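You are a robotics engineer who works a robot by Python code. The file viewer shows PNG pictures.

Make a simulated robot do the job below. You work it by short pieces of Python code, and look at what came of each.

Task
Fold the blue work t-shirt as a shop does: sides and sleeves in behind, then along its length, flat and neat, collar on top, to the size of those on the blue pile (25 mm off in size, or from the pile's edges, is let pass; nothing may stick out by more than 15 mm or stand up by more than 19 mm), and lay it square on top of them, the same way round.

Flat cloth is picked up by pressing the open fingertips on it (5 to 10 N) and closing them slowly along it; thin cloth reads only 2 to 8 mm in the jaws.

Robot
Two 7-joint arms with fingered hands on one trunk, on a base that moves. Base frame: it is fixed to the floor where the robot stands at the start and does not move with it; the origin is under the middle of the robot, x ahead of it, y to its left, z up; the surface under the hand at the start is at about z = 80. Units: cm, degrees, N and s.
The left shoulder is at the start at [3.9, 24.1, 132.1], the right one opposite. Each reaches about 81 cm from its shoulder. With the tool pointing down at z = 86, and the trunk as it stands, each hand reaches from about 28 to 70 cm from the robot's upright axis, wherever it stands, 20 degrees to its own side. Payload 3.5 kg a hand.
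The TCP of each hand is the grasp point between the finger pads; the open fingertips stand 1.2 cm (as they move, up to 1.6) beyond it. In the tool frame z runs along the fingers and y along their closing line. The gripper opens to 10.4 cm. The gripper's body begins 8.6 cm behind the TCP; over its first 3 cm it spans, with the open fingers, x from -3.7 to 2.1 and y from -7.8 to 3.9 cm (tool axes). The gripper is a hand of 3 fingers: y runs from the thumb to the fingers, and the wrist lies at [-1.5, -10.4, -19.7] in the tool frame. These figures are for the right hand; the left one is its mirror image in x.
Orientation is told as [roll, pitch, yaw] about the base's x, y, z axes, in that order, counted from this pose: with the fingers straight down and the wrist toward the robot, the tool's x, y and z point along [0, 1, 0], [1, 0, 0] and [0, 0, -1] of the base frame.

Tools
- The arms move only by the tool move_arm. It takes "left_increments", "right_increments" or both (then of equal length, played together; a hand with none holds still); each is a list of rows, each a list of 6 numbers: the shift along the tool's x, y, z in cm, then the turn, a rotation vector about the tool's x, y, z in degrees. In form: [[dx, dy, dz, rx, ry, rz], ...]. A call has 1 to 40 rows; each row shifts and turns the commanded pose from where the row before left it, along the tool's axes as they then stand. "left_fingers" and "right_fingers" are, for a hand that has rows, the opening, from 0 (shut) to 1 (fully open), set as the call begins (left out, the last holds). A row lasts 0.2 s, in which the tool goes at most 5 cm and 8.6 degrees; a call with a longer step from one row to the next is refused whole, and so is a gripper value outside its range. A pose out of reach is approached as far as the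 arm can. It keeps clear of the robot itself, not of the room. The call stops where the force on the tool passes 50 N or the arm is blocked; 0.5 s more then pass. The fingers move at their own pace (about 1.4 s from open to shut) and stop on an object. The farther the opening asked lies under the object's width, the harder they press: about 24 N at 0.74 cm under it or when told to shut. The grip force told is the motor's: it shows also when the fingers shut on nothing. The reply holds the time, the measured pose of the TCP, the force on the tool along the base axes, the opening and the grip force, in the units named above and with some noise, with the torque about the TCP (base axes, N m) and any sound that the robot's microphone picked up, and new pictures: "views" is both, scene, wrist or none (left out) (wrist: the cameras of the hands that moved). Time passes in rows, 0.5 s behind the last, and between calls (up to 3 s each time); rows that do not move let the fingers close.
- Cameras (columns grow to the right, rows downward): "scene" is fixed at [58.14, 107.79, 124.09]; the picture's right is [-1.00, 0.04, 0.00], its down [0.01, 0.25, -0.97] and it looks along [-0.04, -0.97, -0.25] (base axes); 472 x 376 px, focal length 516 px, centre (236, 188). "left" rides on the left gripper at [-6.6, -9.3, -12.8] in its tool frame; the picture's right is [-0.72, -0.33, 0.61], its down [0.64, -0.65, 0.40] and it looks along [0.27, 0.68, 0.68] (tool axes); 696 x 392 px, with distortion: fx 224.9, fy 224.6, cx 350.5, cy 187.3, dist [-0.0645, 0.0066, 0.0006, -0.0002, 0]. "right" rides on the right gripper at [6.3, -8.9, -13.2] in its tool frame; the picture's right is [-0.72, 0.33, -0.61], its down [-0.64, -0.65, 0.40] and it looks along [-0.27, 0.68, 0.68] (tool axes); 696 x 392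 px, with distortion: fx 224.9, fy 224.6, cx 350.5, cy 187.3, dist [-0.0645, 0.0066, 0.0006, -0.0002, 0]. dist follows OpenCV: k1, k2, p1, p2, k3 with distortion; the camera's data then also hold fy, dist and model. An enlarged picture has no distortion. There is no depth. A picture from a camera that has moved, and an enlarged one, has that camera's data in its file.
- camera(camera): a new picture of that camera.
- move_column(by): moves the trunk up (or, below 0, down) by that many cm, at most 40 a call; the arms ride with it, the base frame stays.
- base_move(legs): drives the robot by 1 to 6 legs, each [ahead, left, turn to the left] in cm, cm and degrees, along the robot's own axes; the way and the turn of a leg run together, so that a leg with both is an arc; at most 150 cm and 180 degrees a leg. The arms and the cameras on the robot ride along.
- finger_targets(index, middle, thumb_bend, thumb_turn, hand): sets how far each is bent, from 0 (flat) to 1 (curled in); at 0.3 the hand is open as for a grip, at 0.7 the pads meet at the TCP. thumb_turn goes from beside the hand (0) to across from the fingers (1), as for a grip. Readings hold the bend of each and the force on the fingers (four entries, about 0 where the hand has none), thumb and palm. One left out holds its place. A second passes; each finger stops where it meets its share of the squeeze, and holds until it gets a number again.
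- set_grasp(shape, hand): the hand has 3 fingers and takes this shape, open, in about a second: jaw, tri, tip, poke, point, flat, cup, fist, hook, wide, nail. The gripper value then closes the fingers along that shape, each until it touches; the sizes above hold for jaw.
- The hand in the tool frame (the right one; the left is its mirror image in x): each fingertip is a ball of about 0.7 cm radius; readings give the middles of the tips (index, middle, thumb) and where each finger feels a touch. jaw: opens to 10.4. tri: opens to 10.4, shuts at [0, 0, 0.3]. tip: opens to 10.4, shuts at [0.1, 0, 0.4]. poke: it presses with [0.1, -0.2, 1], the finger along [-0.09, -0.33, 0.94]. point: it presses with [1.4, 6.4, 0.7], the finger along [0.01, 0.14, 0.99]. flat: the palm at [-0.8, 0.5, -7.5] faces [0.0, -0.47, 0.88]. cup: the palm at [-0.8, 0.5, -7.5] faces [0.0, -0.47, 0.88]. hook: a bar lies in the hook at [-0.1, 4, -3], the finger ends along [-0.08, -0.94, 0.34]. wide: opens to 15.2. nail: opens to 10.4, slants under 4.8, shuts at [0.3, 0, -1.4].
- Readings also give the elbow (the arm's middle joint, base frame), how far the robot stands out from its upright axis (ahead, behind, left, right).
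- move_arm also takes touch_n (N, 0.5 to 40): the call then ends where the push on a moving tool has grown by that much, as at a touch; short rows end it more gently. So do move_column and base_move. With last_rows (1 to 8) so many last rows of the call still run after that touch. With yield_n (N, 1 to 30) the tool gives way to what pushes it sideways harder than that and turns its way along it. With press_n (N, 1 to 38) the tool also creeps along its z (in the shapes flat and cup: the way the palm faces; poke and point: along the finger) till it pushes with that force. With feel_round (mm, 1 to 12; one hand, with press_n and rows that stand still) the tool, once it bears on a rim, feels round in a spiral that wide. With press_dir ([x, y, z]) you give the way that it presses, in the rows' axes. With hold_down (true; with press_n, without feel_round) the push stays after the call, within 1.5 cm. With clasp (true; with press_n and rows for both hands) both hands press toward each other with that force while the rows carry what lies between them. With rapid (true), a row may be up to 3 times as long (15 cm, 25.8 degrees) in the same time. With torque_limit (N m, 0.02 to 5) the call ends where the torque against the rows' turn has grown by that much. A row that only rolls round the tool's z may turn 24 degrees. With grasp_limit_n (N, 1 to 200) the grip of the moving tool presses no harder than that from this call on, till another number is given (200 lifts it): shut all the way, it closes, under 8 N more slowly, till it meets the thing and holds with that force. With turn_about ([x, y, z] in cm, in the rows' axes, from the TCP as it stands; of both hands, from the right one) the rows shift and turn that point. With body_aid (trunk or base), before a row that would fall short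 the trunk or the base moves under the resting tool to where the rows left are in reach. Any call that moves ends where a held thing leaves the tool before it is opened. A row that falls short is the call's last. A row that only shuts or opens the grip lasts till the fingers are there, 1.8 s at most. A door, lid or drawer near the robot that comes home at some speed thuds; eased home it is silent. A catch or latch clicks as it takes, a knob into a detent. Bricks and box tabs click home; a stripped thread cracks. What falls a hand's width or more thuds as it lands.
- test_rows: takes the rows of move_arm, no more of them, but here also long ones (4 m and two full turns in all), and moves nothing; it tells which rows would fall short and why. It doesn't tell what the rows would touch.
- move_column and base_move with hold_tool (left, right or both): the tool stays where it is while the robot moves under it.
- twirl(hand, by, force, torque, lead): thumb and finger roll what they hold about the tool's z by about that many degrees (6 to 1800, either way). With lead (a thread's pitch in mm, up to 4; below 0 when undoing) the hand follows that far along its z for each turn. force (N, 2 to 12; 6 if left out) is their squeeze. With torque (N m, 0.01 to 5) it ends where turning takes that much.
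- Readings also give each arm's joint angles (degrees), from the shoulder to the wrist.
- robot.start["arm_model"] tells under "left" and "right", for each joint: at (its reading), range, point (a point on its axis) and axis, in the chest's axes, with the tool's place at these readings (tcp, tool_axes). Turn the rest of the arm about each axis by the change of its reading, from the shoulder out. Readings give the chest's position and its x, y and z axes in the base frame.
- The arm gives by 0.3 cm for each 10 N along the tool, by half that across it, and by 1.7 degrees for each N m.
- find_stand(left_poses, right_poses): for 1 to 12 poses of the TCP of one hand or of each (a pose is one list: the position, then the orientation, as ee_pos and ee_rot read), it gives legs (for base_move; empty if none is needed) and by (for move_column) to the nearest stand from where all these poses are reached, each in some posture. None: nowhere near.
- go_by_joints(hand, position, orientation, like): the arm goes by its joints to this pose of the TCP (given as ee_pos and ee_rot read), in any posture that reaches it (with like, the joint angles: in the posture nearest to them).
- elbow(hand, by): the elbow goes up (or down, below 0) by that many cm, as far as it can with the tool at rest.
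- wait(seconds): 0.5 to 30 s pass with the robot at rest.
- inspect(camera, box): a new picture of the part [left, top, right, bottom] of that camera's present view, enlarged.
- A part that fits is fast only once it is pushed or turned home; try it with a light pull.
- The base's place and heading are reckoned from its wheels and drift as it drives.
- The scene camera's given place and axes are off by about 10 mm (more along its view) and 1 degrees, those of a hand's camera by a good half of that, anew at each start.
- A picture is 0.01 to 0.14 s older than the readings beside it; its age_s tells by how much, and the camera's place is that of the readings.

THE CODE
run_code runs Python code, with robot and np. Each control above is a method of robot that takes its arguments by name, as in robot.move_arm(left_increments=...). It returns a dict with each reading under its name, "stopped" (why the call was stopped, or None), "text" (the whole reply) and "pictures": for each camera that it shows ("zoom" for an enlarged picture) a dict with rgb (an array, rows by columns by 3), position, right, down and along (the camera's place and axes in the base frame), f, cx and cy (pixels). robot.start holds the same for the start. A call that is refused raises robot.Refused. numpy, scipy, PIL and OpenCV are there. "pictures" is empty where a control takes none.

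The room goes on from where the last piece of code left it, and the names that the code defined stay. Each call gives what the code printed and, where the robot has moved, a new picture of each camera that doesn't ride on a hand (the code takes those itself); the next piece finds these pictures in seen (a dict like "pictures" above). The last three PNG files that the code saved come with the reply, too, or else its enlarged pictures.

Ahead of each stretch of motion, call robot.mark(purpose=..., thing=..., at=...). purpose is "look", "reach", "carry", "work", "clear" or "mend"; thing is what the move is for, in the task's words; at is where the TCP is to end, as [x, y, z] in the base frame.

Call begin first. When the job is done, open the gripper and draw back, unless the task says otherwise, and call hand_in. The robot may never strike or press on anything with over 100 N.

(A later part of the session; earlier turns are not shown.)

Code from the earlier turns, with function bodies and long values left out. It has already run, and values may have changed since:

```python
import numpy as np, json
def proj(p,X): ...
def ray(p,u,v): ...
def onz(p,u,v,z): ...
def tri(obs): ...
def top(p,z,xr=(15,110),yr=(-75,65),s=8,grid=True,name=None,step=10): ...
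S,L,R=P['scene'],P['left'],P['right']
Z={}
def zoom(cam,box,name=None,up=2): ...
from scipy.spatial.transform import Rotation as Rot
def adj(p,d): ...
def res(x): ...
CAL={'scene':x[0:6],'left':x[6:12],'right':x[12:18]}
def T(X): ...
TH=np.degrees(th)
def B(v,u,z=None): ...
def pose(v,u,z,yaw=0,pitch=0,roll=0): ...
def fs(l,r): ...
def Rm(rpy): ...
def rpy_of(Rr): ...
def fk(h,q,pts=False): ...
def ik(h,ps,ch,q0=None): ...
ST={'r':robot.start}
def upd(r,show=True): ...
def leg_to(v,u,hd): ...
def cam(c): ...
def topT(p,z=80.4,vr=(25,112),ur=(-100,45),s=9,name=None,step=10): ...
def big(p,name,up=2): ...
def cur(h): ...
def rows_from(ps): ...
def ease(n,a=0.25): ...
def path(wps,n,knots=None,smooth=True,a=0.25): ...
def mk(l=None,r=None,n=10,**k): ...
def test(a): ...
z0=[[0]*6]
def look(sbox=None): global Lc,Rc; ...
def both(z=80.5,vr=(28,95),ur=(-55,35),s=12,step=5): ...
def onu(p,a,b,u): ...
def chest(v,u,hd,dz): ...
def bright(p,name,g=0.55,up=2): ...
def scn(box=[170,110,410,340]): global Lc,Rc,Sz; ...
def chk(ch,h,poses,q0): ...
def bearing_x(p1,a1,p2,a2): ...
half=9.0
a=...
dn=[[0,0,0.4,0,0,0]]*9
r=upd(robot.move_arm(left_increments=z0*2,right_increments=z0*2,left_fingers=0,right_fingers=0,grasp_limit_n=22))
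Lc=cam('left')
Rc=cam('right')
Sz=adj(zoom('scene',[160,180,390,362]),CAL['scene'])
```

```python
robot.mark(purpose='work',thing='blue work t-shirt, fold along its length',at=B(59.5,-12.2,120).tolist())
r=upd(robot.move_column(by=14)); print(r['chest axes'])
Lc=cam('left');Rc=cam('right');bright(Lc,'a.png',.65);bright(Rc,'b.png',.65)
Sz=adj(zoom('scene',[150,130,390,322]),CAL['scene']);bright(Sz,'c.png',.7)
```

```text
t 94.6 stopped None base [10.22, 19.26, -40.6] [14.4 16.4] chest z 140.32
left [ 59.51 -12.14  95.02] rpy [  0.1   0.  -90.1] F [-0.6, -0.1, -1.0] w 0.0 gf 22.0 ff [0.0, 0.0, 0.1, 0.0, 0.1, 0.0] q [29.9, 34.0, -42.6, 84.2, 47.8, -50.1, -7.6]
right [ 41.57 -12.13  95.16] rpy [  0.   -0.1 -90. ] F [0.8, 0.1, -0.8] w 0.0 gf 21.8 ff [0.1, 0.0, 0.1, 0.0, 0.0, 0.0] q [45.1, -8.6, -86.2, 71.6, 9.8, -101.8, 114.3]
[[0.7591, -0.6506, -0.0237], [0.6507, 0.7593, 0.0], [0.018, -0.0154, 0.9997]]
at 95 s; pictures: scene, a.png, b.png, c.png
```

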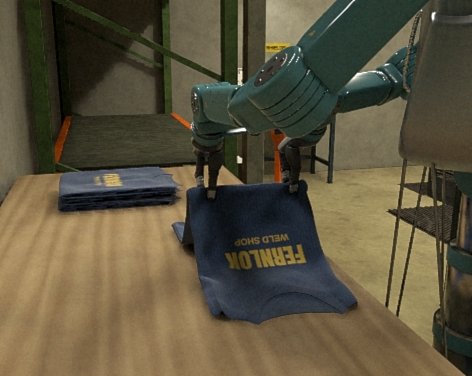

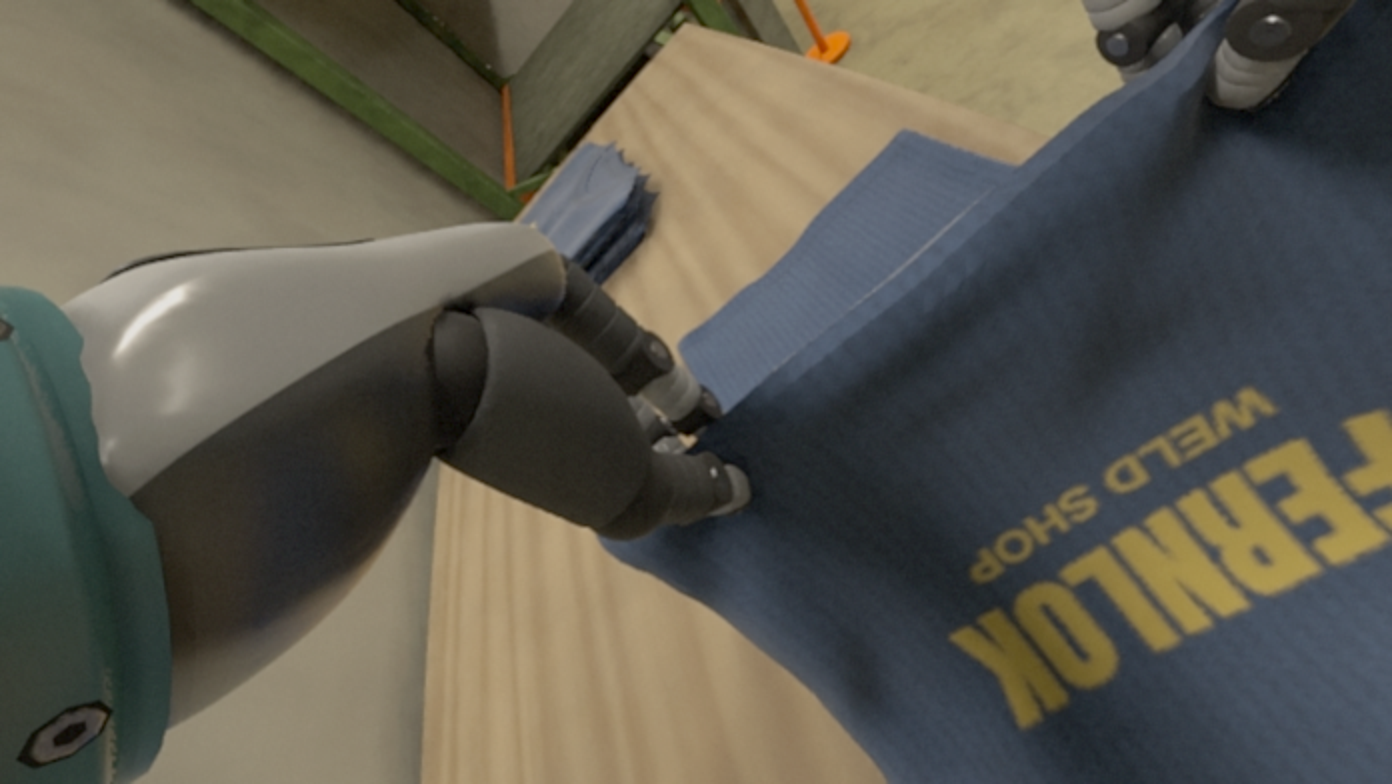

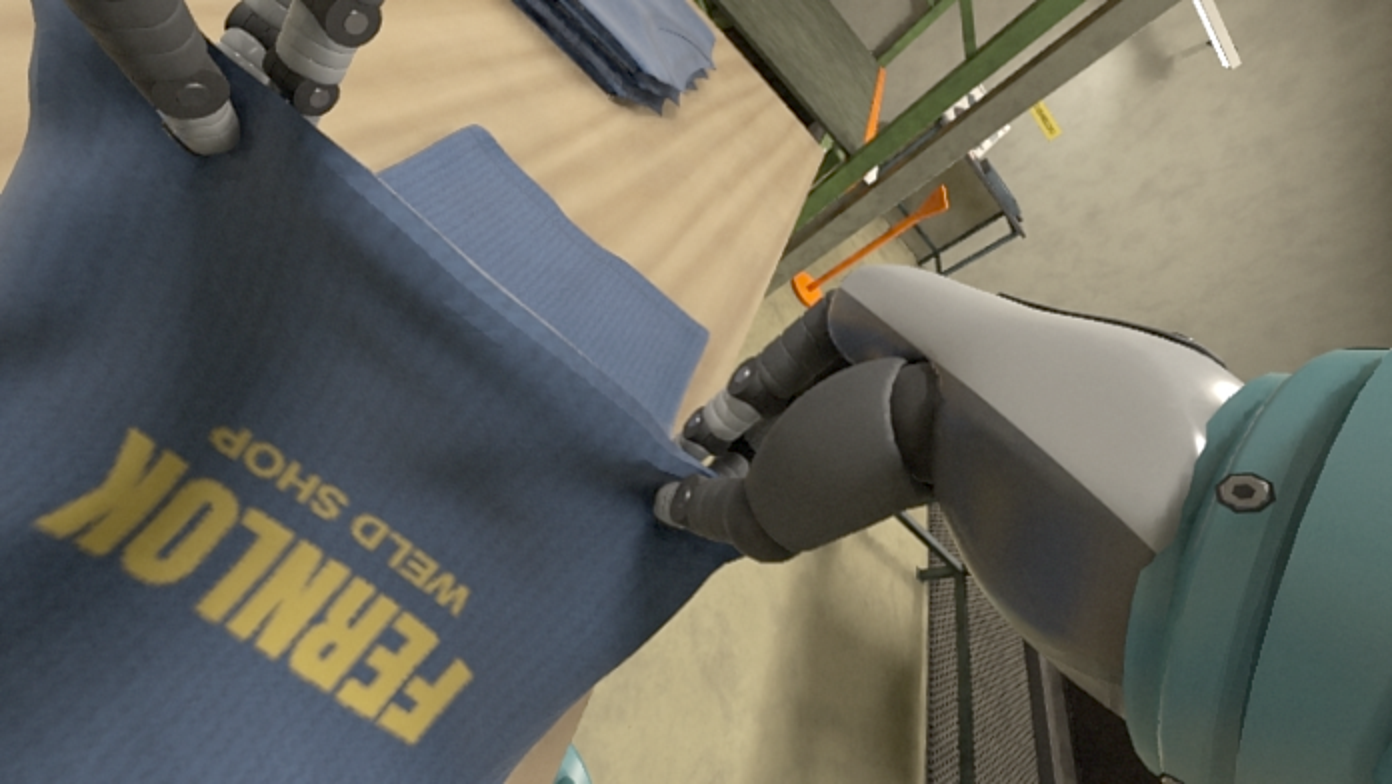

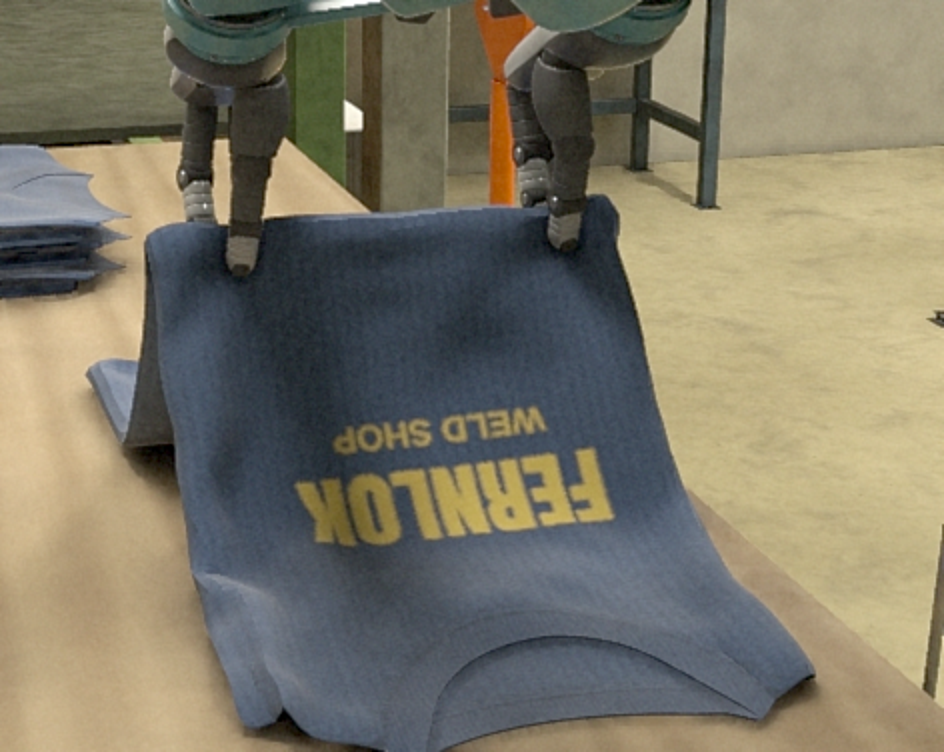

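```python
r=upd(robot.move_column(by=25)); print(r['chest axes'],r['trunk travel left (down, up)'])
Lc=cam('left');Rc=cam('right');bright(Lc,'a.png',.65);bright(Rc,'b.png',.65)
Sz=adj(zoom('scene',[130,40,400,290]),CAL['scene']);bright(Sz,'c.png',.7)
```

```text
t 98.5 stopped None base [10.22, 19.26, -40.6] [14.4 16.4] chest z 165.23
left [ 59.55 -12.11 119.99] rpy [  0.1   0.  -90. ] F [-0.7, 0.2, -0.9] w 0.0 gf 22.1 ff [0.0, 0.1, 0.1, 0.0, 0.0, 0.0] q [28.3, 31.5, -39.3, 81.8, 47.4, -51.5, -10.9]
right [ 41.58 -12.1  120.14] rpy [  0.   -0.1 -90. ] F [1.0, 0.3, -1.2] w 0.0 gf 21.8 ff [0.0, 0.1, 0.0, 0.1, 0.2, 0.0] q [44.6, -9.0, -86.1, 69.8, 10.4, -100.5, 113.8]
[[0.7593, -0.6507, 0.0004], [0.6507, 0.7593, -0.0001], [-0.0003, 0.0003, 1.0]] [-74.7, 0.7]
at 99 s; pictures: scene, a.png, b.png, c.png
```

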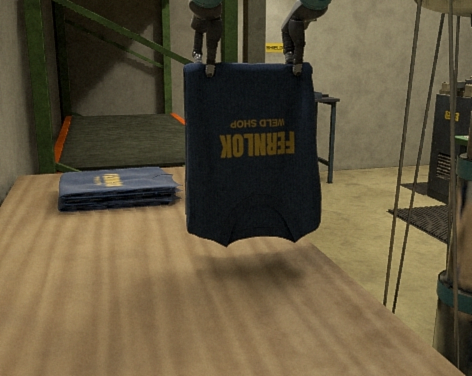

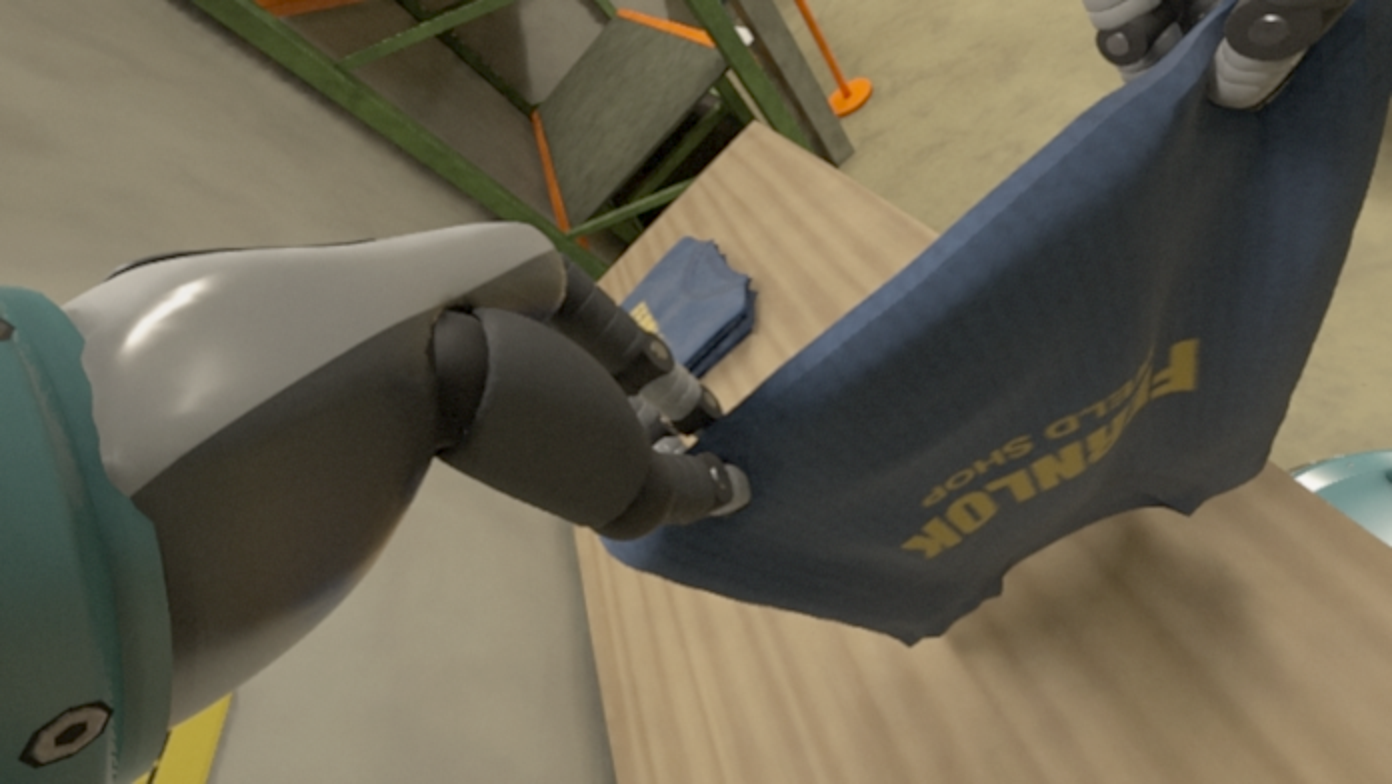

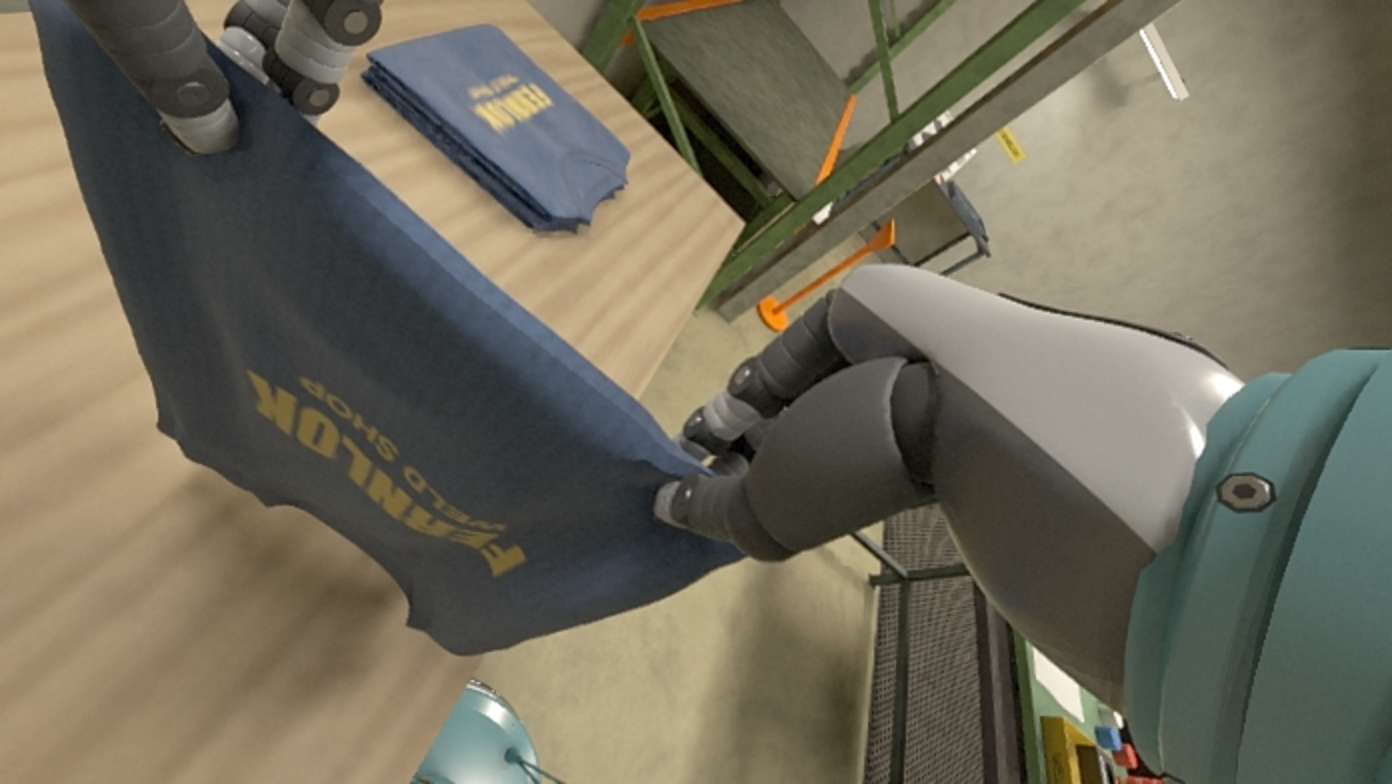

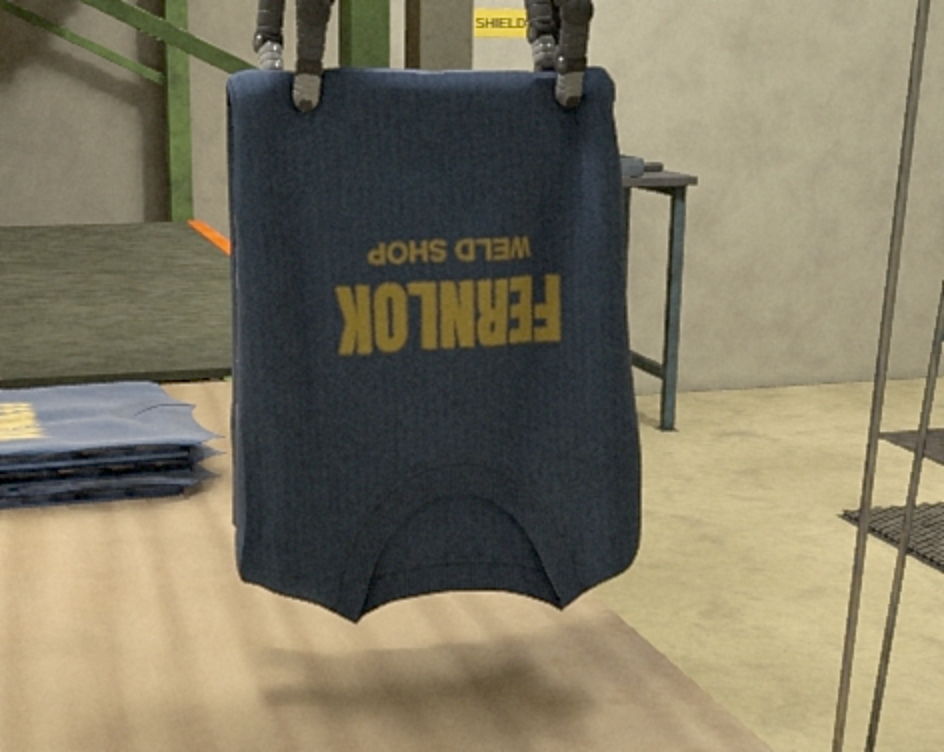

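```python
print('tips',onu(Sz,358/2,623/2,-11.5).round(1),onu(Sz,563/2,610/2,-11.5).round(1),'corners',onu(Sz,243/2,580/2,-11.5).round(1),onu(Sz,635/2,562/2,-11.5).round(1),'top',onu(Sz,228/2,76/2,-12).round(1),onu(Sz,614/2,76/2,-12).round(1))
Ss=adj(S,CAL['scene'])
print('torso front (robot v=4.4,dz=-6)',[onu(Ss,a_,b_,-12.5).round(1).tolist() for a_,b_ in [(361,165),(362,185),(368,60),(361,290),(375,200)]])
def chest(v,u,hd,dz):
    Rz=Rot.from_euler('z',TH+hd,degrees=True).as_matrix()
    tilt=np.interp(dz,[-25,-6,0,8,20],[10.5,4.93,3.05,1.36,0])
    return B(v,u,0)+Rz@np.array([0.8+0.4*tilt,-0.07,132.25+dz]), Rz@Rot.from_euler('y',tilt,degrees=True).as_matrix()
for v0,dz,seq in [(17,8,[(54,123,0),(58,121,-5),(66,113,-10),(74,105,-10),(78,101,-10)]),(17,2,[(54,123,0),(58,121,-5),(66,113,-10),(74,105,-10),(80,99,-10)]),(17,-16,[(74,105,-10),(82,96,-10),(91,87.5,-10),(91,87.5,-5),(92.5,87.5,-10)]),(19,-16,[(74,105,-10),(82,96,-10),(91,87.5,0),(91,87.5,-5),(92.5,87.5,-10)])]:
    o,q=chk(chest(v0,-69.7,0,dz),'left',[pose(v,-60.7,z,pitch=p) for v,z,p in seq],[30,30,-30,100,30,-90,10]); print(v0,dz,o)
```

```text
tips [ 56.1 -11.5  83.1] [ 40.3 -11.5  82.6] corners [ 64.4 -11.5  87.2] [ 34.6 -11.5  85.9] top [ 64.6 -12.  121.5] [ 37.7 -12.  121.4]
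torso front (robot v=4.4,dz=-6) [[24.6, -12.5, 99.4], [24.0, -12.5, 94.7], [24.6, -12.5, 122.5], [22.3, -12.5, 68.3], [20.3, -12.5, 90.9]]
17 8 [(0.0, 136, -113, [47, -33, 133]), (0.0, 132, -106, [46, -32, 133]), (0.0, 115, -86, [45, -32, 130]), (0.0, 88, -66, [46, -36, 127]), (0.0, 70, -54, [46, -39, 126])]
17 2 [(0.0, 134, -113, [48, -33, 134]), (0.0, 131, -107, [48, -32, 133]), (0.0, 119, -90, [47, -32, 129]), (0.0, 95, -71, [48, -34, 125]), (0.0, 71, -56, [48, -39, 123])]
17 -16 [(0.0, 104, -109, [50, -44, 102]), (0.0, 82, -85, [49, -45, 100]), (0.0, 34, -52, [51, -50, 105]), (0.1, 11, -45, [52, -53, 111]), (0.2, 11, -39, [52, -53, 110])]
19 -16 [(0.0, 108, -112, [51, -44, 101]), (0.0, 88, -88, [50, -44, 99]), (0.0, 24, -58, [54, -51, 108]), (0.0, 40, -60, [53, -49, 105]), (0.0, 39, -54, [53, -49, 104])]
at 99 s; pictures: none, as the robot has not moved
```

```python
for n,o in {'far tip':[(Sz,358,623),(Lc,1001,594),(Rc,268,505)],'near tip':[(Sz,563,610),(Lc,1193,514),(Rc,405,624)],'far corner':[(Sz,243,580),(Lc,912,644),(Rc,159,428)],'near corner':[(Sz,635,562),(Lc,1266,466),(Rc,455,655)]}.items():
    X,e=tri([(p,a_/2,b_/2) for p,a_,b_ in o]); print(n,T(X).round(1),e)
for n,o in {'pile fold L':[(Rc,367,56)],'pile fold R':[(Rc,495,26)],'pile sh R':[(Rc,630,153)],'pile sh L':[(Rc,553,207)]}.items(): print(n,T(onz(Rc,o[0][1]/2,o[0][2]/2,85.1)).round(1))
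Zp=adj(zoom('right',[170,0,330,125]),CAL['right']); topT(Zp,85.1,(50,100),(-95,-45),14,'a.png',5);
Zq=adj(zoom('left',[295,0,440,115]),CAL['left']); bright(Zq,'b.png',.7)
```

```text
far tip [56.8 -7.7 84.6] [[1.9, 0.3], [-1.5, -0.1], [-0.7, -0.0]]
near tip [42.2 -5.6 85.1] [[3.5, -0.7], [-4.4, 0.9], [-0.1, 0.4]]
far corner [64.9 -7.4 88.6] [[1.9, 0.4], [-2.1, -0.1], [-0.3, 0.7]]
near corner [37.5 -5.3 88.3] [[0.3, -0.5], [-3.3, 2.2], [2.1, 1.2]]
pile fold L [ 92.  -54.2  85.1]
pile fold R [ 93.  -82.1  85.1]
pile sh R [ 61.9 -83.5  85.1]
pile sh L [ 61.8 -57.1  85.1]
at 99 s; pictures: a.png, b.png
```

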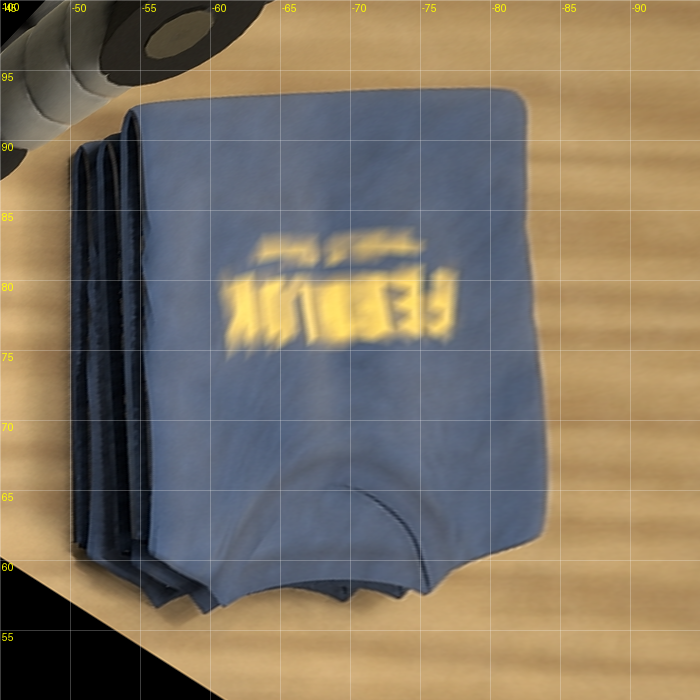

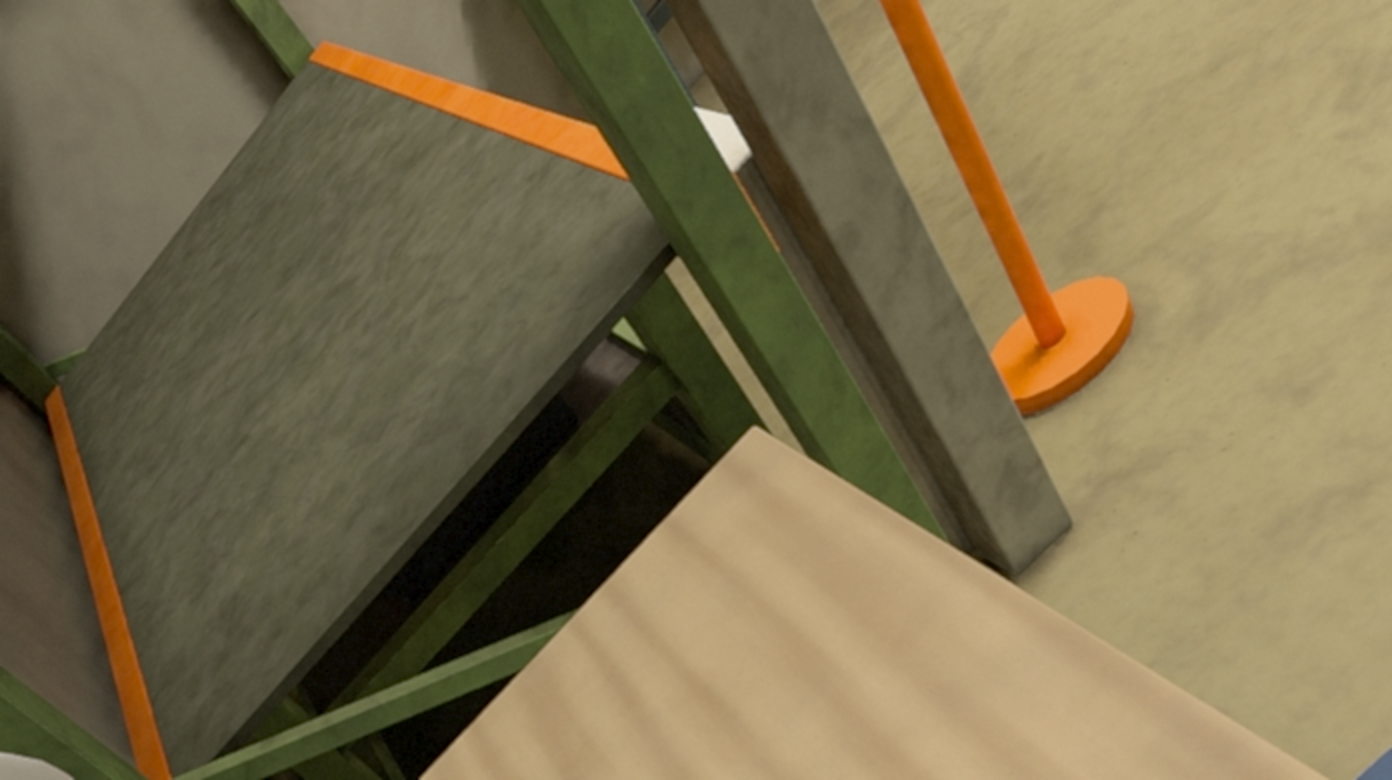

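```python
pd=adj(Z['d'],CAL['left'])
for z in (15,20,25,30):
    rim=np.array([onz(pd,a_/2,b_/2,z)[:2] for a_,b_ in [(705,590),(760,440),(900,365),(1100,345),(1390,408),(750,775)]])
    print(z,'anchor',onz(pd,872/2,560/2,z).round(1),'rim r',np.linalg.norm(rim-[-0.12,0.07],axis=1).round(1))
def pair(v,u,z,yaw,pitch=0,half=9.0):
    n=np.array([-np.sin(np.radians(yaw)),np.cos(np.radians(yaw))])*half
    return pose(v+n[0],u+n[1],z,yaw=yaw,pitch=pitch),pose(v-n[0],u-n[1],z,yaw=yaw,pitch=pitch)
def curpair():
    l,r_=T(cur('left')[:3]),T(cur('right')[:3]); m=(l+r_)/2; d=l-r_
    return [m[0],m[1],m[2],np.degrees(np.arctan2(-d[0],d[1])),(cur('left')[4]+cur('right')[4])/2,np.linalg.norm(d[:2])/2]
def mkpair(wps,n,**k):
    W=path([curpair()]+[list(w) for w in wps],n,**k)
    Ls=[cur('left')]+[pair(*w)[0] for w in W[1:]]; Rs=[cur('right')]+[pair(*w)[1] for w in W[1:]]
    return {'left_increments':rows_from(Ls),'right_increments':rows_from(Rs)}
print(curpair())
bv,bu=T(ST['r']['robot x, y, heading'][:2]); hd=ST['r']['robot x, y, heading'][2]-TH
a=mkpair([(bv+40*np.cos(np.radians(hd)),bu+40*np.sin(np.radians(hd)),124,hd,0,9.0)],14,a=0.4)
test(a)
```

```text
15 anchor [14.2  6.2 15. ] rim r [23.  22.9 23.1 24.3 25.1 23.4]
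20 anchor [14.9  6.5 20. ] rim r [23.3 23.2 23.2 23.9 24.2 23.2]
25 anchor [15.5  6.7 25. ] rim r [23.5 23.6 23.4 23.6 23.3 23. ]
30 anchor [16.2  6.9 30. ] rim r [23.7 23.9 23.5 23.4 22.5 23. ]
[np.float64(50.56061633812972), np.float64(-12.107196228212786), np.float64(120.065), np.float64(-90.04330619970145), -0.05, np.float64(8.985255978546183)]
every row is in reach
left fingertips at the last pose, as now bent (base frame): [[46.1, -0.6, 123.8], [47.5, 1.0, 123.7], [45.2, 1.1, 123.8]]
right fingertips at the last pose, as now bent (base frame): [[35.2, -13.2, 123.7], [34.0, -14.8, 123.7], [33.4, -12.7, 123.7]]
at 99 s; pictures: scene
```

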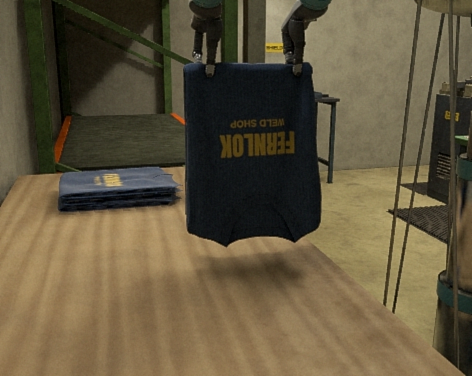

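```python
robot.mark(purpose='carry',thing='folded blue t-shirt to the blue pile',at=B(54,-60.5,124).tolist())
r=upd(robot.move_arm(**a),False)
lg=leg_to(13.5,-69.4,0); print(lg)
r=upd(robot.base_move(legs=[lg])); print(curpair())
Lc=cam('left');Rc=cam('right');bright(Lc,'a.png',.65);bright(Rc,'b.png',.65)
Sz=adj(zoom('scene',[110,40,310,220]),CAL['scene']);bright(Sz,'c.png',.65)
```

```text
[39.60206210218798, -79.72884496516578, 54.06091230262306]
t 107.6 stopped None base [28.09, -61.42, 12.5] [ 13.  -66.3] chest z 165.3
left [ 53.51 -57.98 124.22] rpy [ 0.   0.  -1.4] F [1.4, -1.4, -1.9] w 0.0 gf 22.5 ff [0.0, 0.1, 0.1, 0.0, 0.0, 0.1] q [11.9, 13.5, -40.4, 111.3, -6.5, -83.7, 42.3]
right [ 53.16 -75.99 124.1 ] rpy [-0.1  0.1 -1.2] F [-0.1, 2.8, -0.3] w 0.0 gf 21.8 ff [0.1, 0.1, 0.0, 0.0, 0.0, 0.1] q [53.1, 31.5, -91.1, 111.0, 16.0, -79.8, 88.1]
[np.float64(53.33707356353007), np.float64(-66.98608593341294), np.float64(124.16), np.float64(-1.1218250242968781), 0.05, np.float64(9.008086644787559)]
at 109 s; pictures: scene, a.png, b.png, c.png
```

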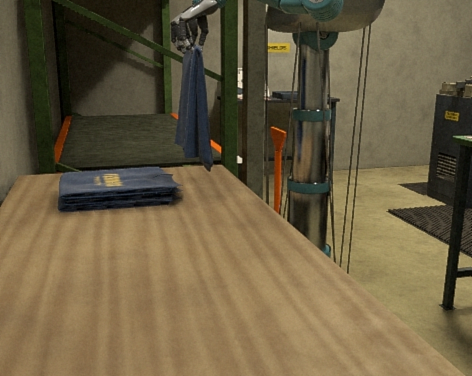

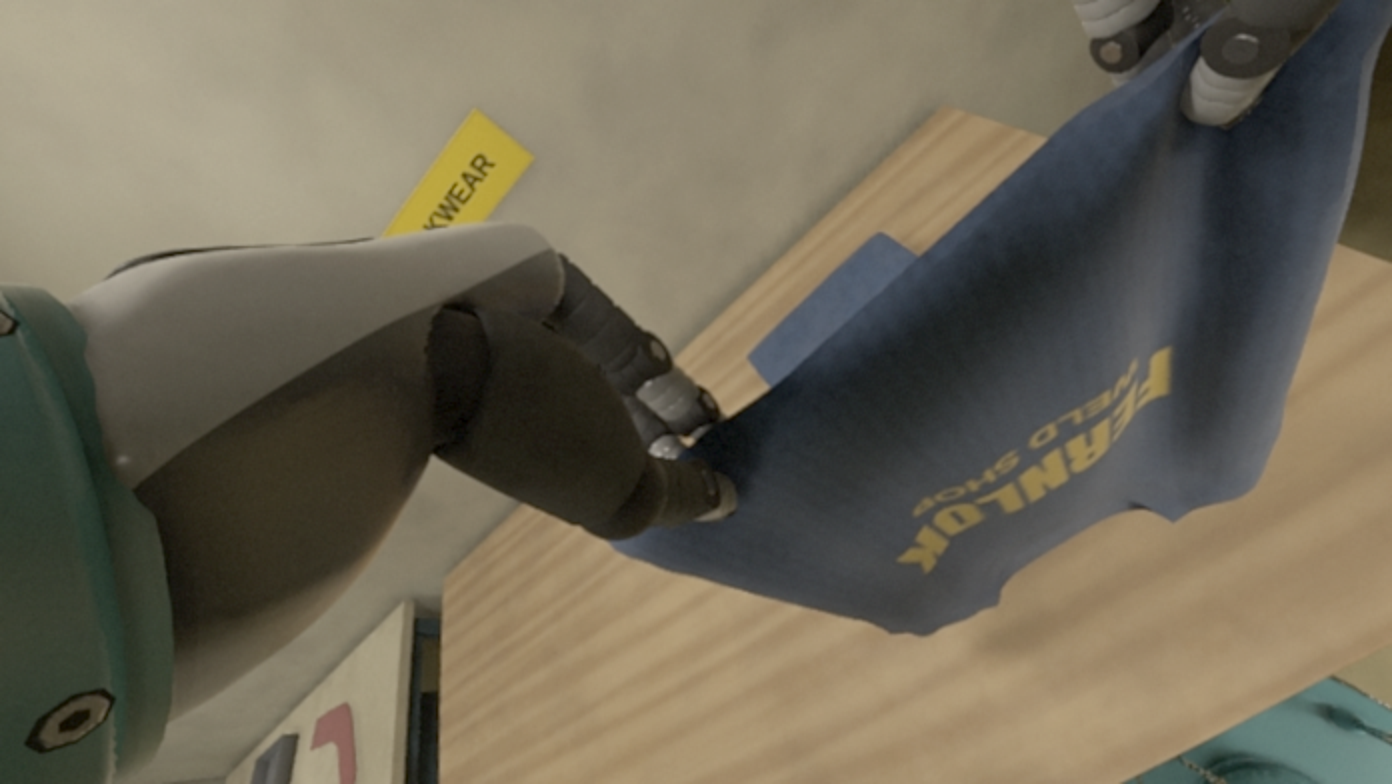

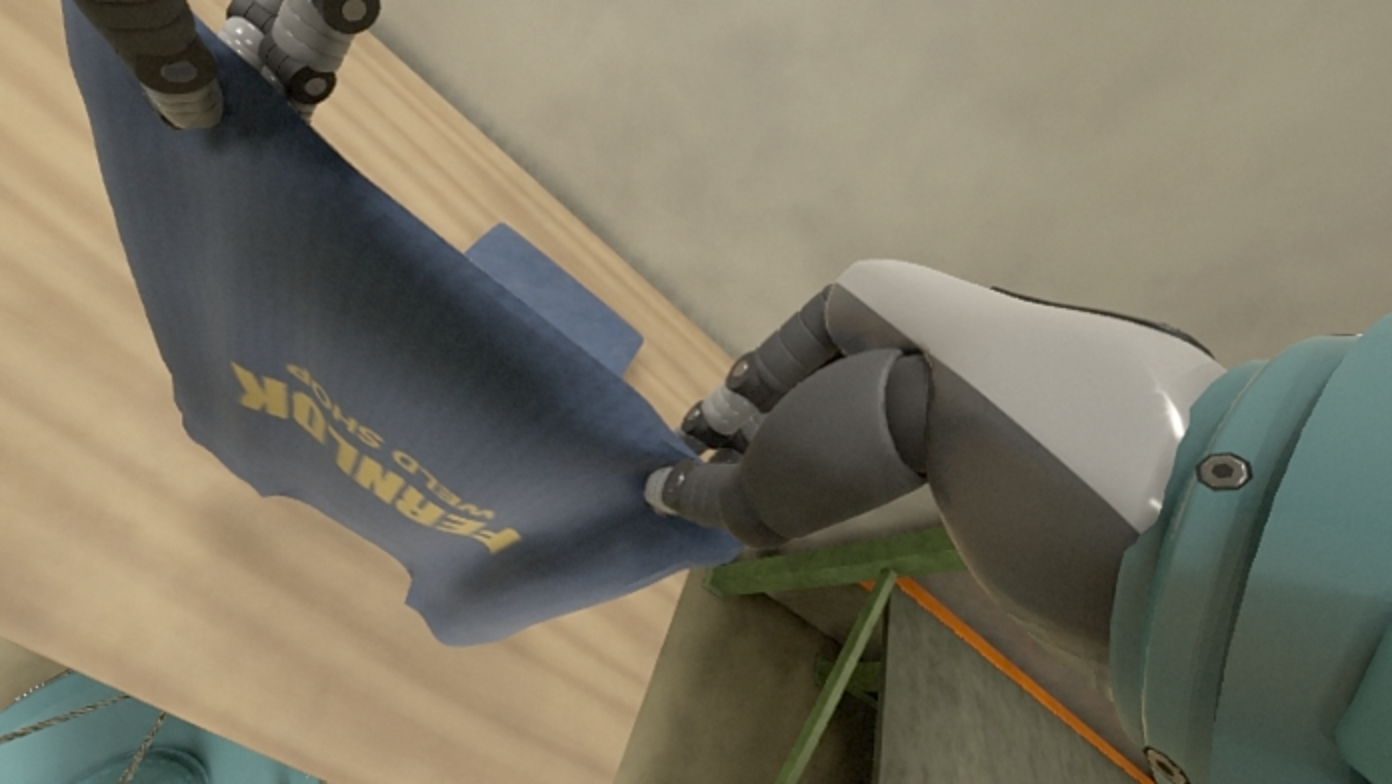

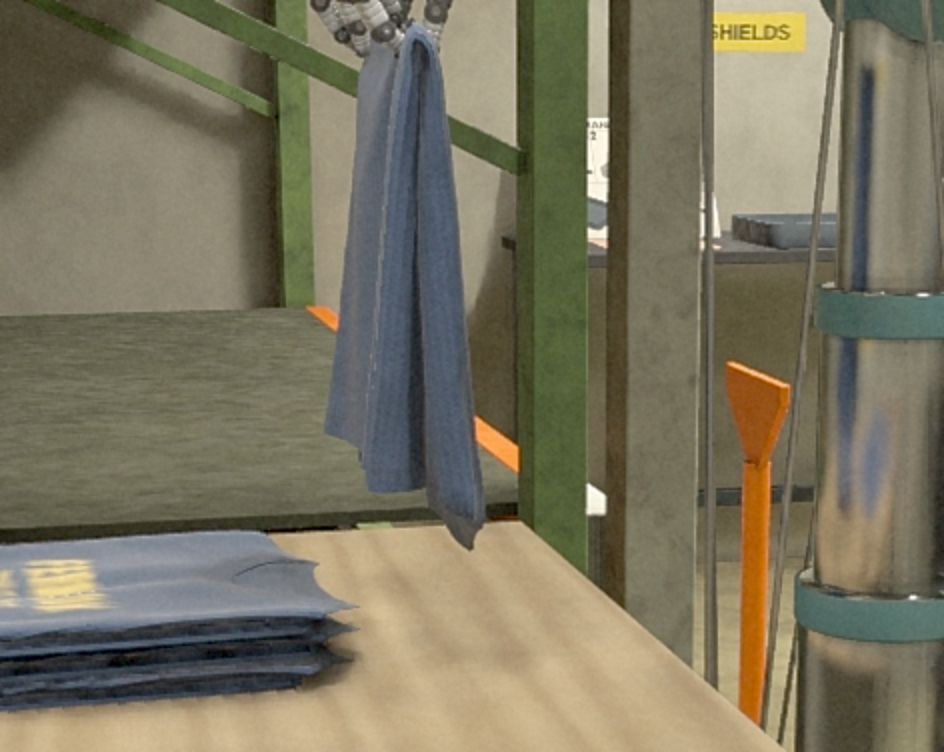

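```python
Za=adj(zoom('scene',[160,100,240,180]),CAL['scene']);bright(Za,'a.png',.6)
for n,o in {'pile far L':[(Lc,748,355),(Rc,501,222)],'pile far R':[(Lc,882,232),(Rc,644,340)],'tip L':[(Lc,1000,603),(Rc,262,496)],'tip R':[(Lc,1174,522),(Rc,405,602)],'sh L':[(Lc,895,633),(Rc,174,385)],'sh R':[(Lc,1255,490),(Rc,445,645)]}.items():
    X,e=tri([(p,a_/2,b_/2) for p,a_,b_ in o]); print(n,T(X).round(1),e,[T(onz(p,a_/2,b_/2,84.8)).round(1).tolist() for p,a_,b_ in o] if 'pile' in n else '')
topT(Lc,80.1,(25,115),(-115,-35),9,'b.png',5);topT(Rc,80.1,(25,115),(-115,-35),9,'c.png',5)
for a_,b_,u in [(327,432,-81),(368,490,-53.5),(424,488,-53.5),(470,548,-60)]: print(onu(Sz,a_/2,b_/2,u).round(1))
```

```text
pile far L [ 89.9 -54.2  88.1] [[-0.0, -0.0], [-0.0, -0.0]] [[92.9, -53.5, 84.8], [92.9, -53.1, 84.8]]
pile far R [ 91.8 -80.   86.7] [[-0.3, -0.3], [-0.3, 0.3]] [[93.4, -80.5, 84.8], [93.8, -80.4, 84.8]]
tip L [ 48.3 -60.9  92.6] [[-1.4, -2.8], [-3.1, 2.0]] 
tip R [ 46.8 -73.7  94.1] [[-2.9, -4.5], [-3.9, 3.2]] 
sh L [ 49.2 -55.3 103.3] [[-1.6, -5.1], [-6.6, 2.7]] 
sh R [ 45.7 -77.7  96.5] [[-3.0, -3.6], [-2.8, 2.8]] 
[ 56.3 -81.   94. ]
[ 57.7 -53.5  94.8]
[ 53.8 -53.5  94.7]
[ 49.2 -60.   88.8]
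at 109 s; pictures: a.png, b.png, c.png
```

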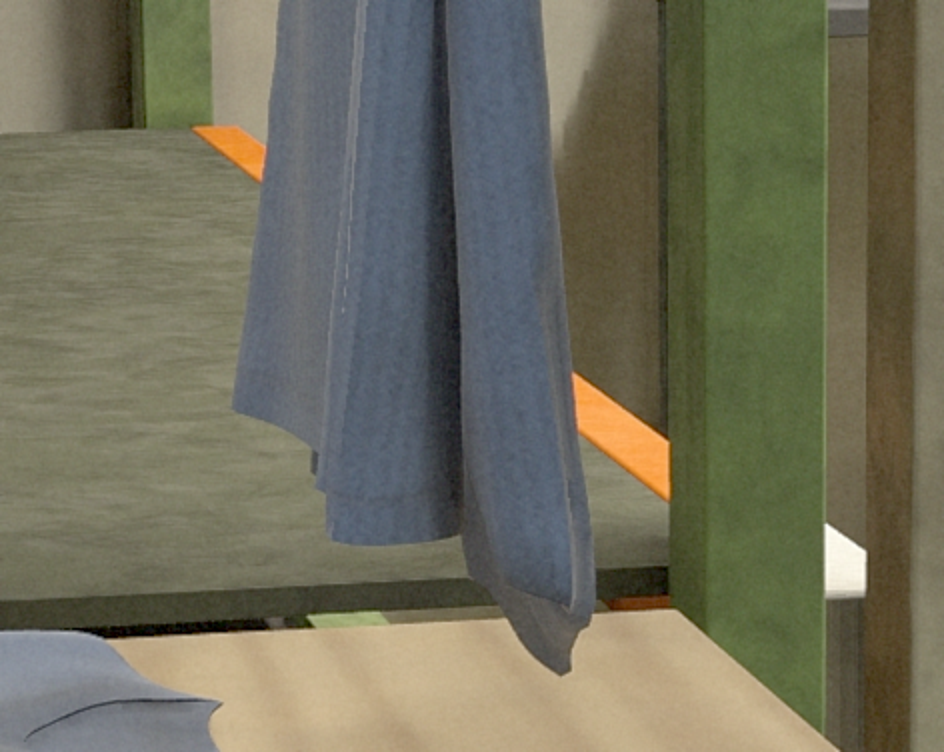

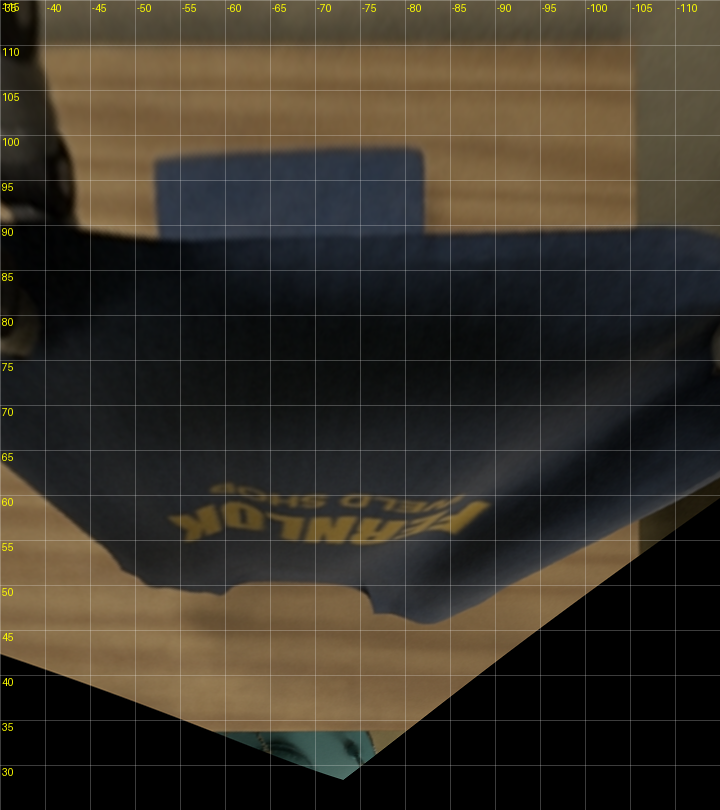

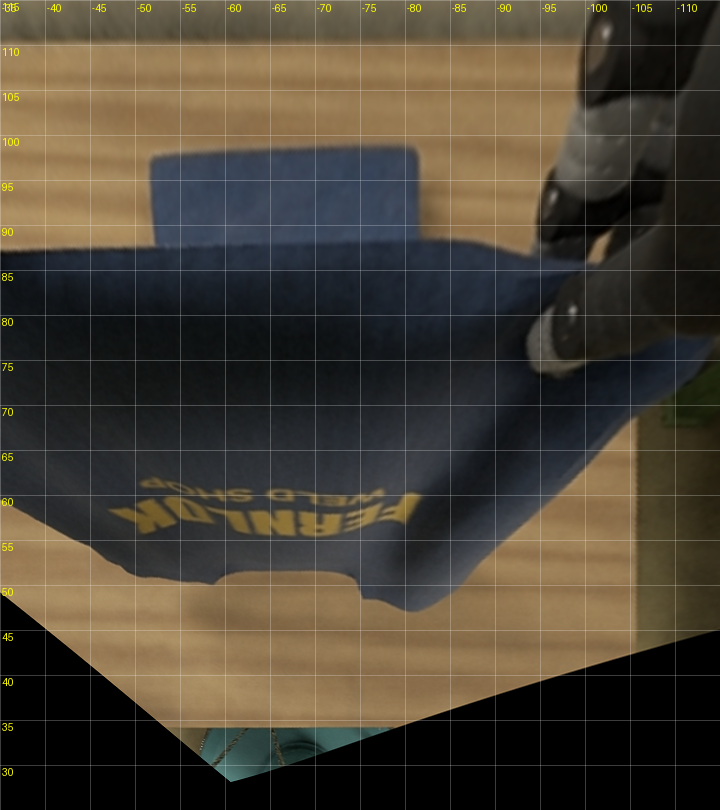

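```python
robot.mark(purpose='carry',thing='folded blue t-shirt onto the blue pile',at=B(91.7,-58.3,88).tolist())
lg=leg_to(17.0,-68.3,0); print(lg)
r=upd(robot.base_move(legs=[lg]),False)
r=upd(robot.move_column(by=-22,hold_tool='both')); print(np.round(curpair(),2), r['chest axes'])
Lc=cam('left');Rc=cam('right')
topT(Lc,84.8,(25,115),(-115,-35),9,'a.png',5);topT(Rc,84.8,(25,115),(-115,-35),9,'b.png',5)
Sz=adj(zoom('scene',[50,40,290,232]),CAL['scene']);bright(Sz,'c.png',.65)
```

```text
[3.99604528231902, -1.9950120537374676, 0.9609123026230558]
t 113.2 stopped None base [32.65, -62.38, 13.3] [ 17.2 -68.3] chest z 151.42
left [ 57.33 -59.32 124.22] rpy [ 0.   0.1 -0.5] F [1.1, -1.3, -1.3] w 0.0 gf 21.6 ff [0.1, 0.0, 0.1, 0.0, 0.0, 0.1] q [24.9, 8.1, -36.0, 125.9, -0.7, -111.1, 36.3]
right [ 57.27 -77.34 124.11] rpy [ 0.   0.1 -0.3] F [0.0, 2.8, -0.1] w 0.0 gf 21.8 ff [0.0, 0.0, 0.0, 0.0, 0.0, 0.0] q [65.8, 33.1, -80.4, 125.8, 33.8, -96.4, 84.7]
[ 5.7300e+01 -6.8330e+01  1.2416e+02 -1.7000e-01  1.0000e-01  9.0100e+00] [[0.9733, 0.2296, -0.0049], [-0.2296, 0.9733, 0.0], [0.0048, 0.0011, 1.0]]
at 114 s; pictures: scene, a.png, b.png, c.png
```

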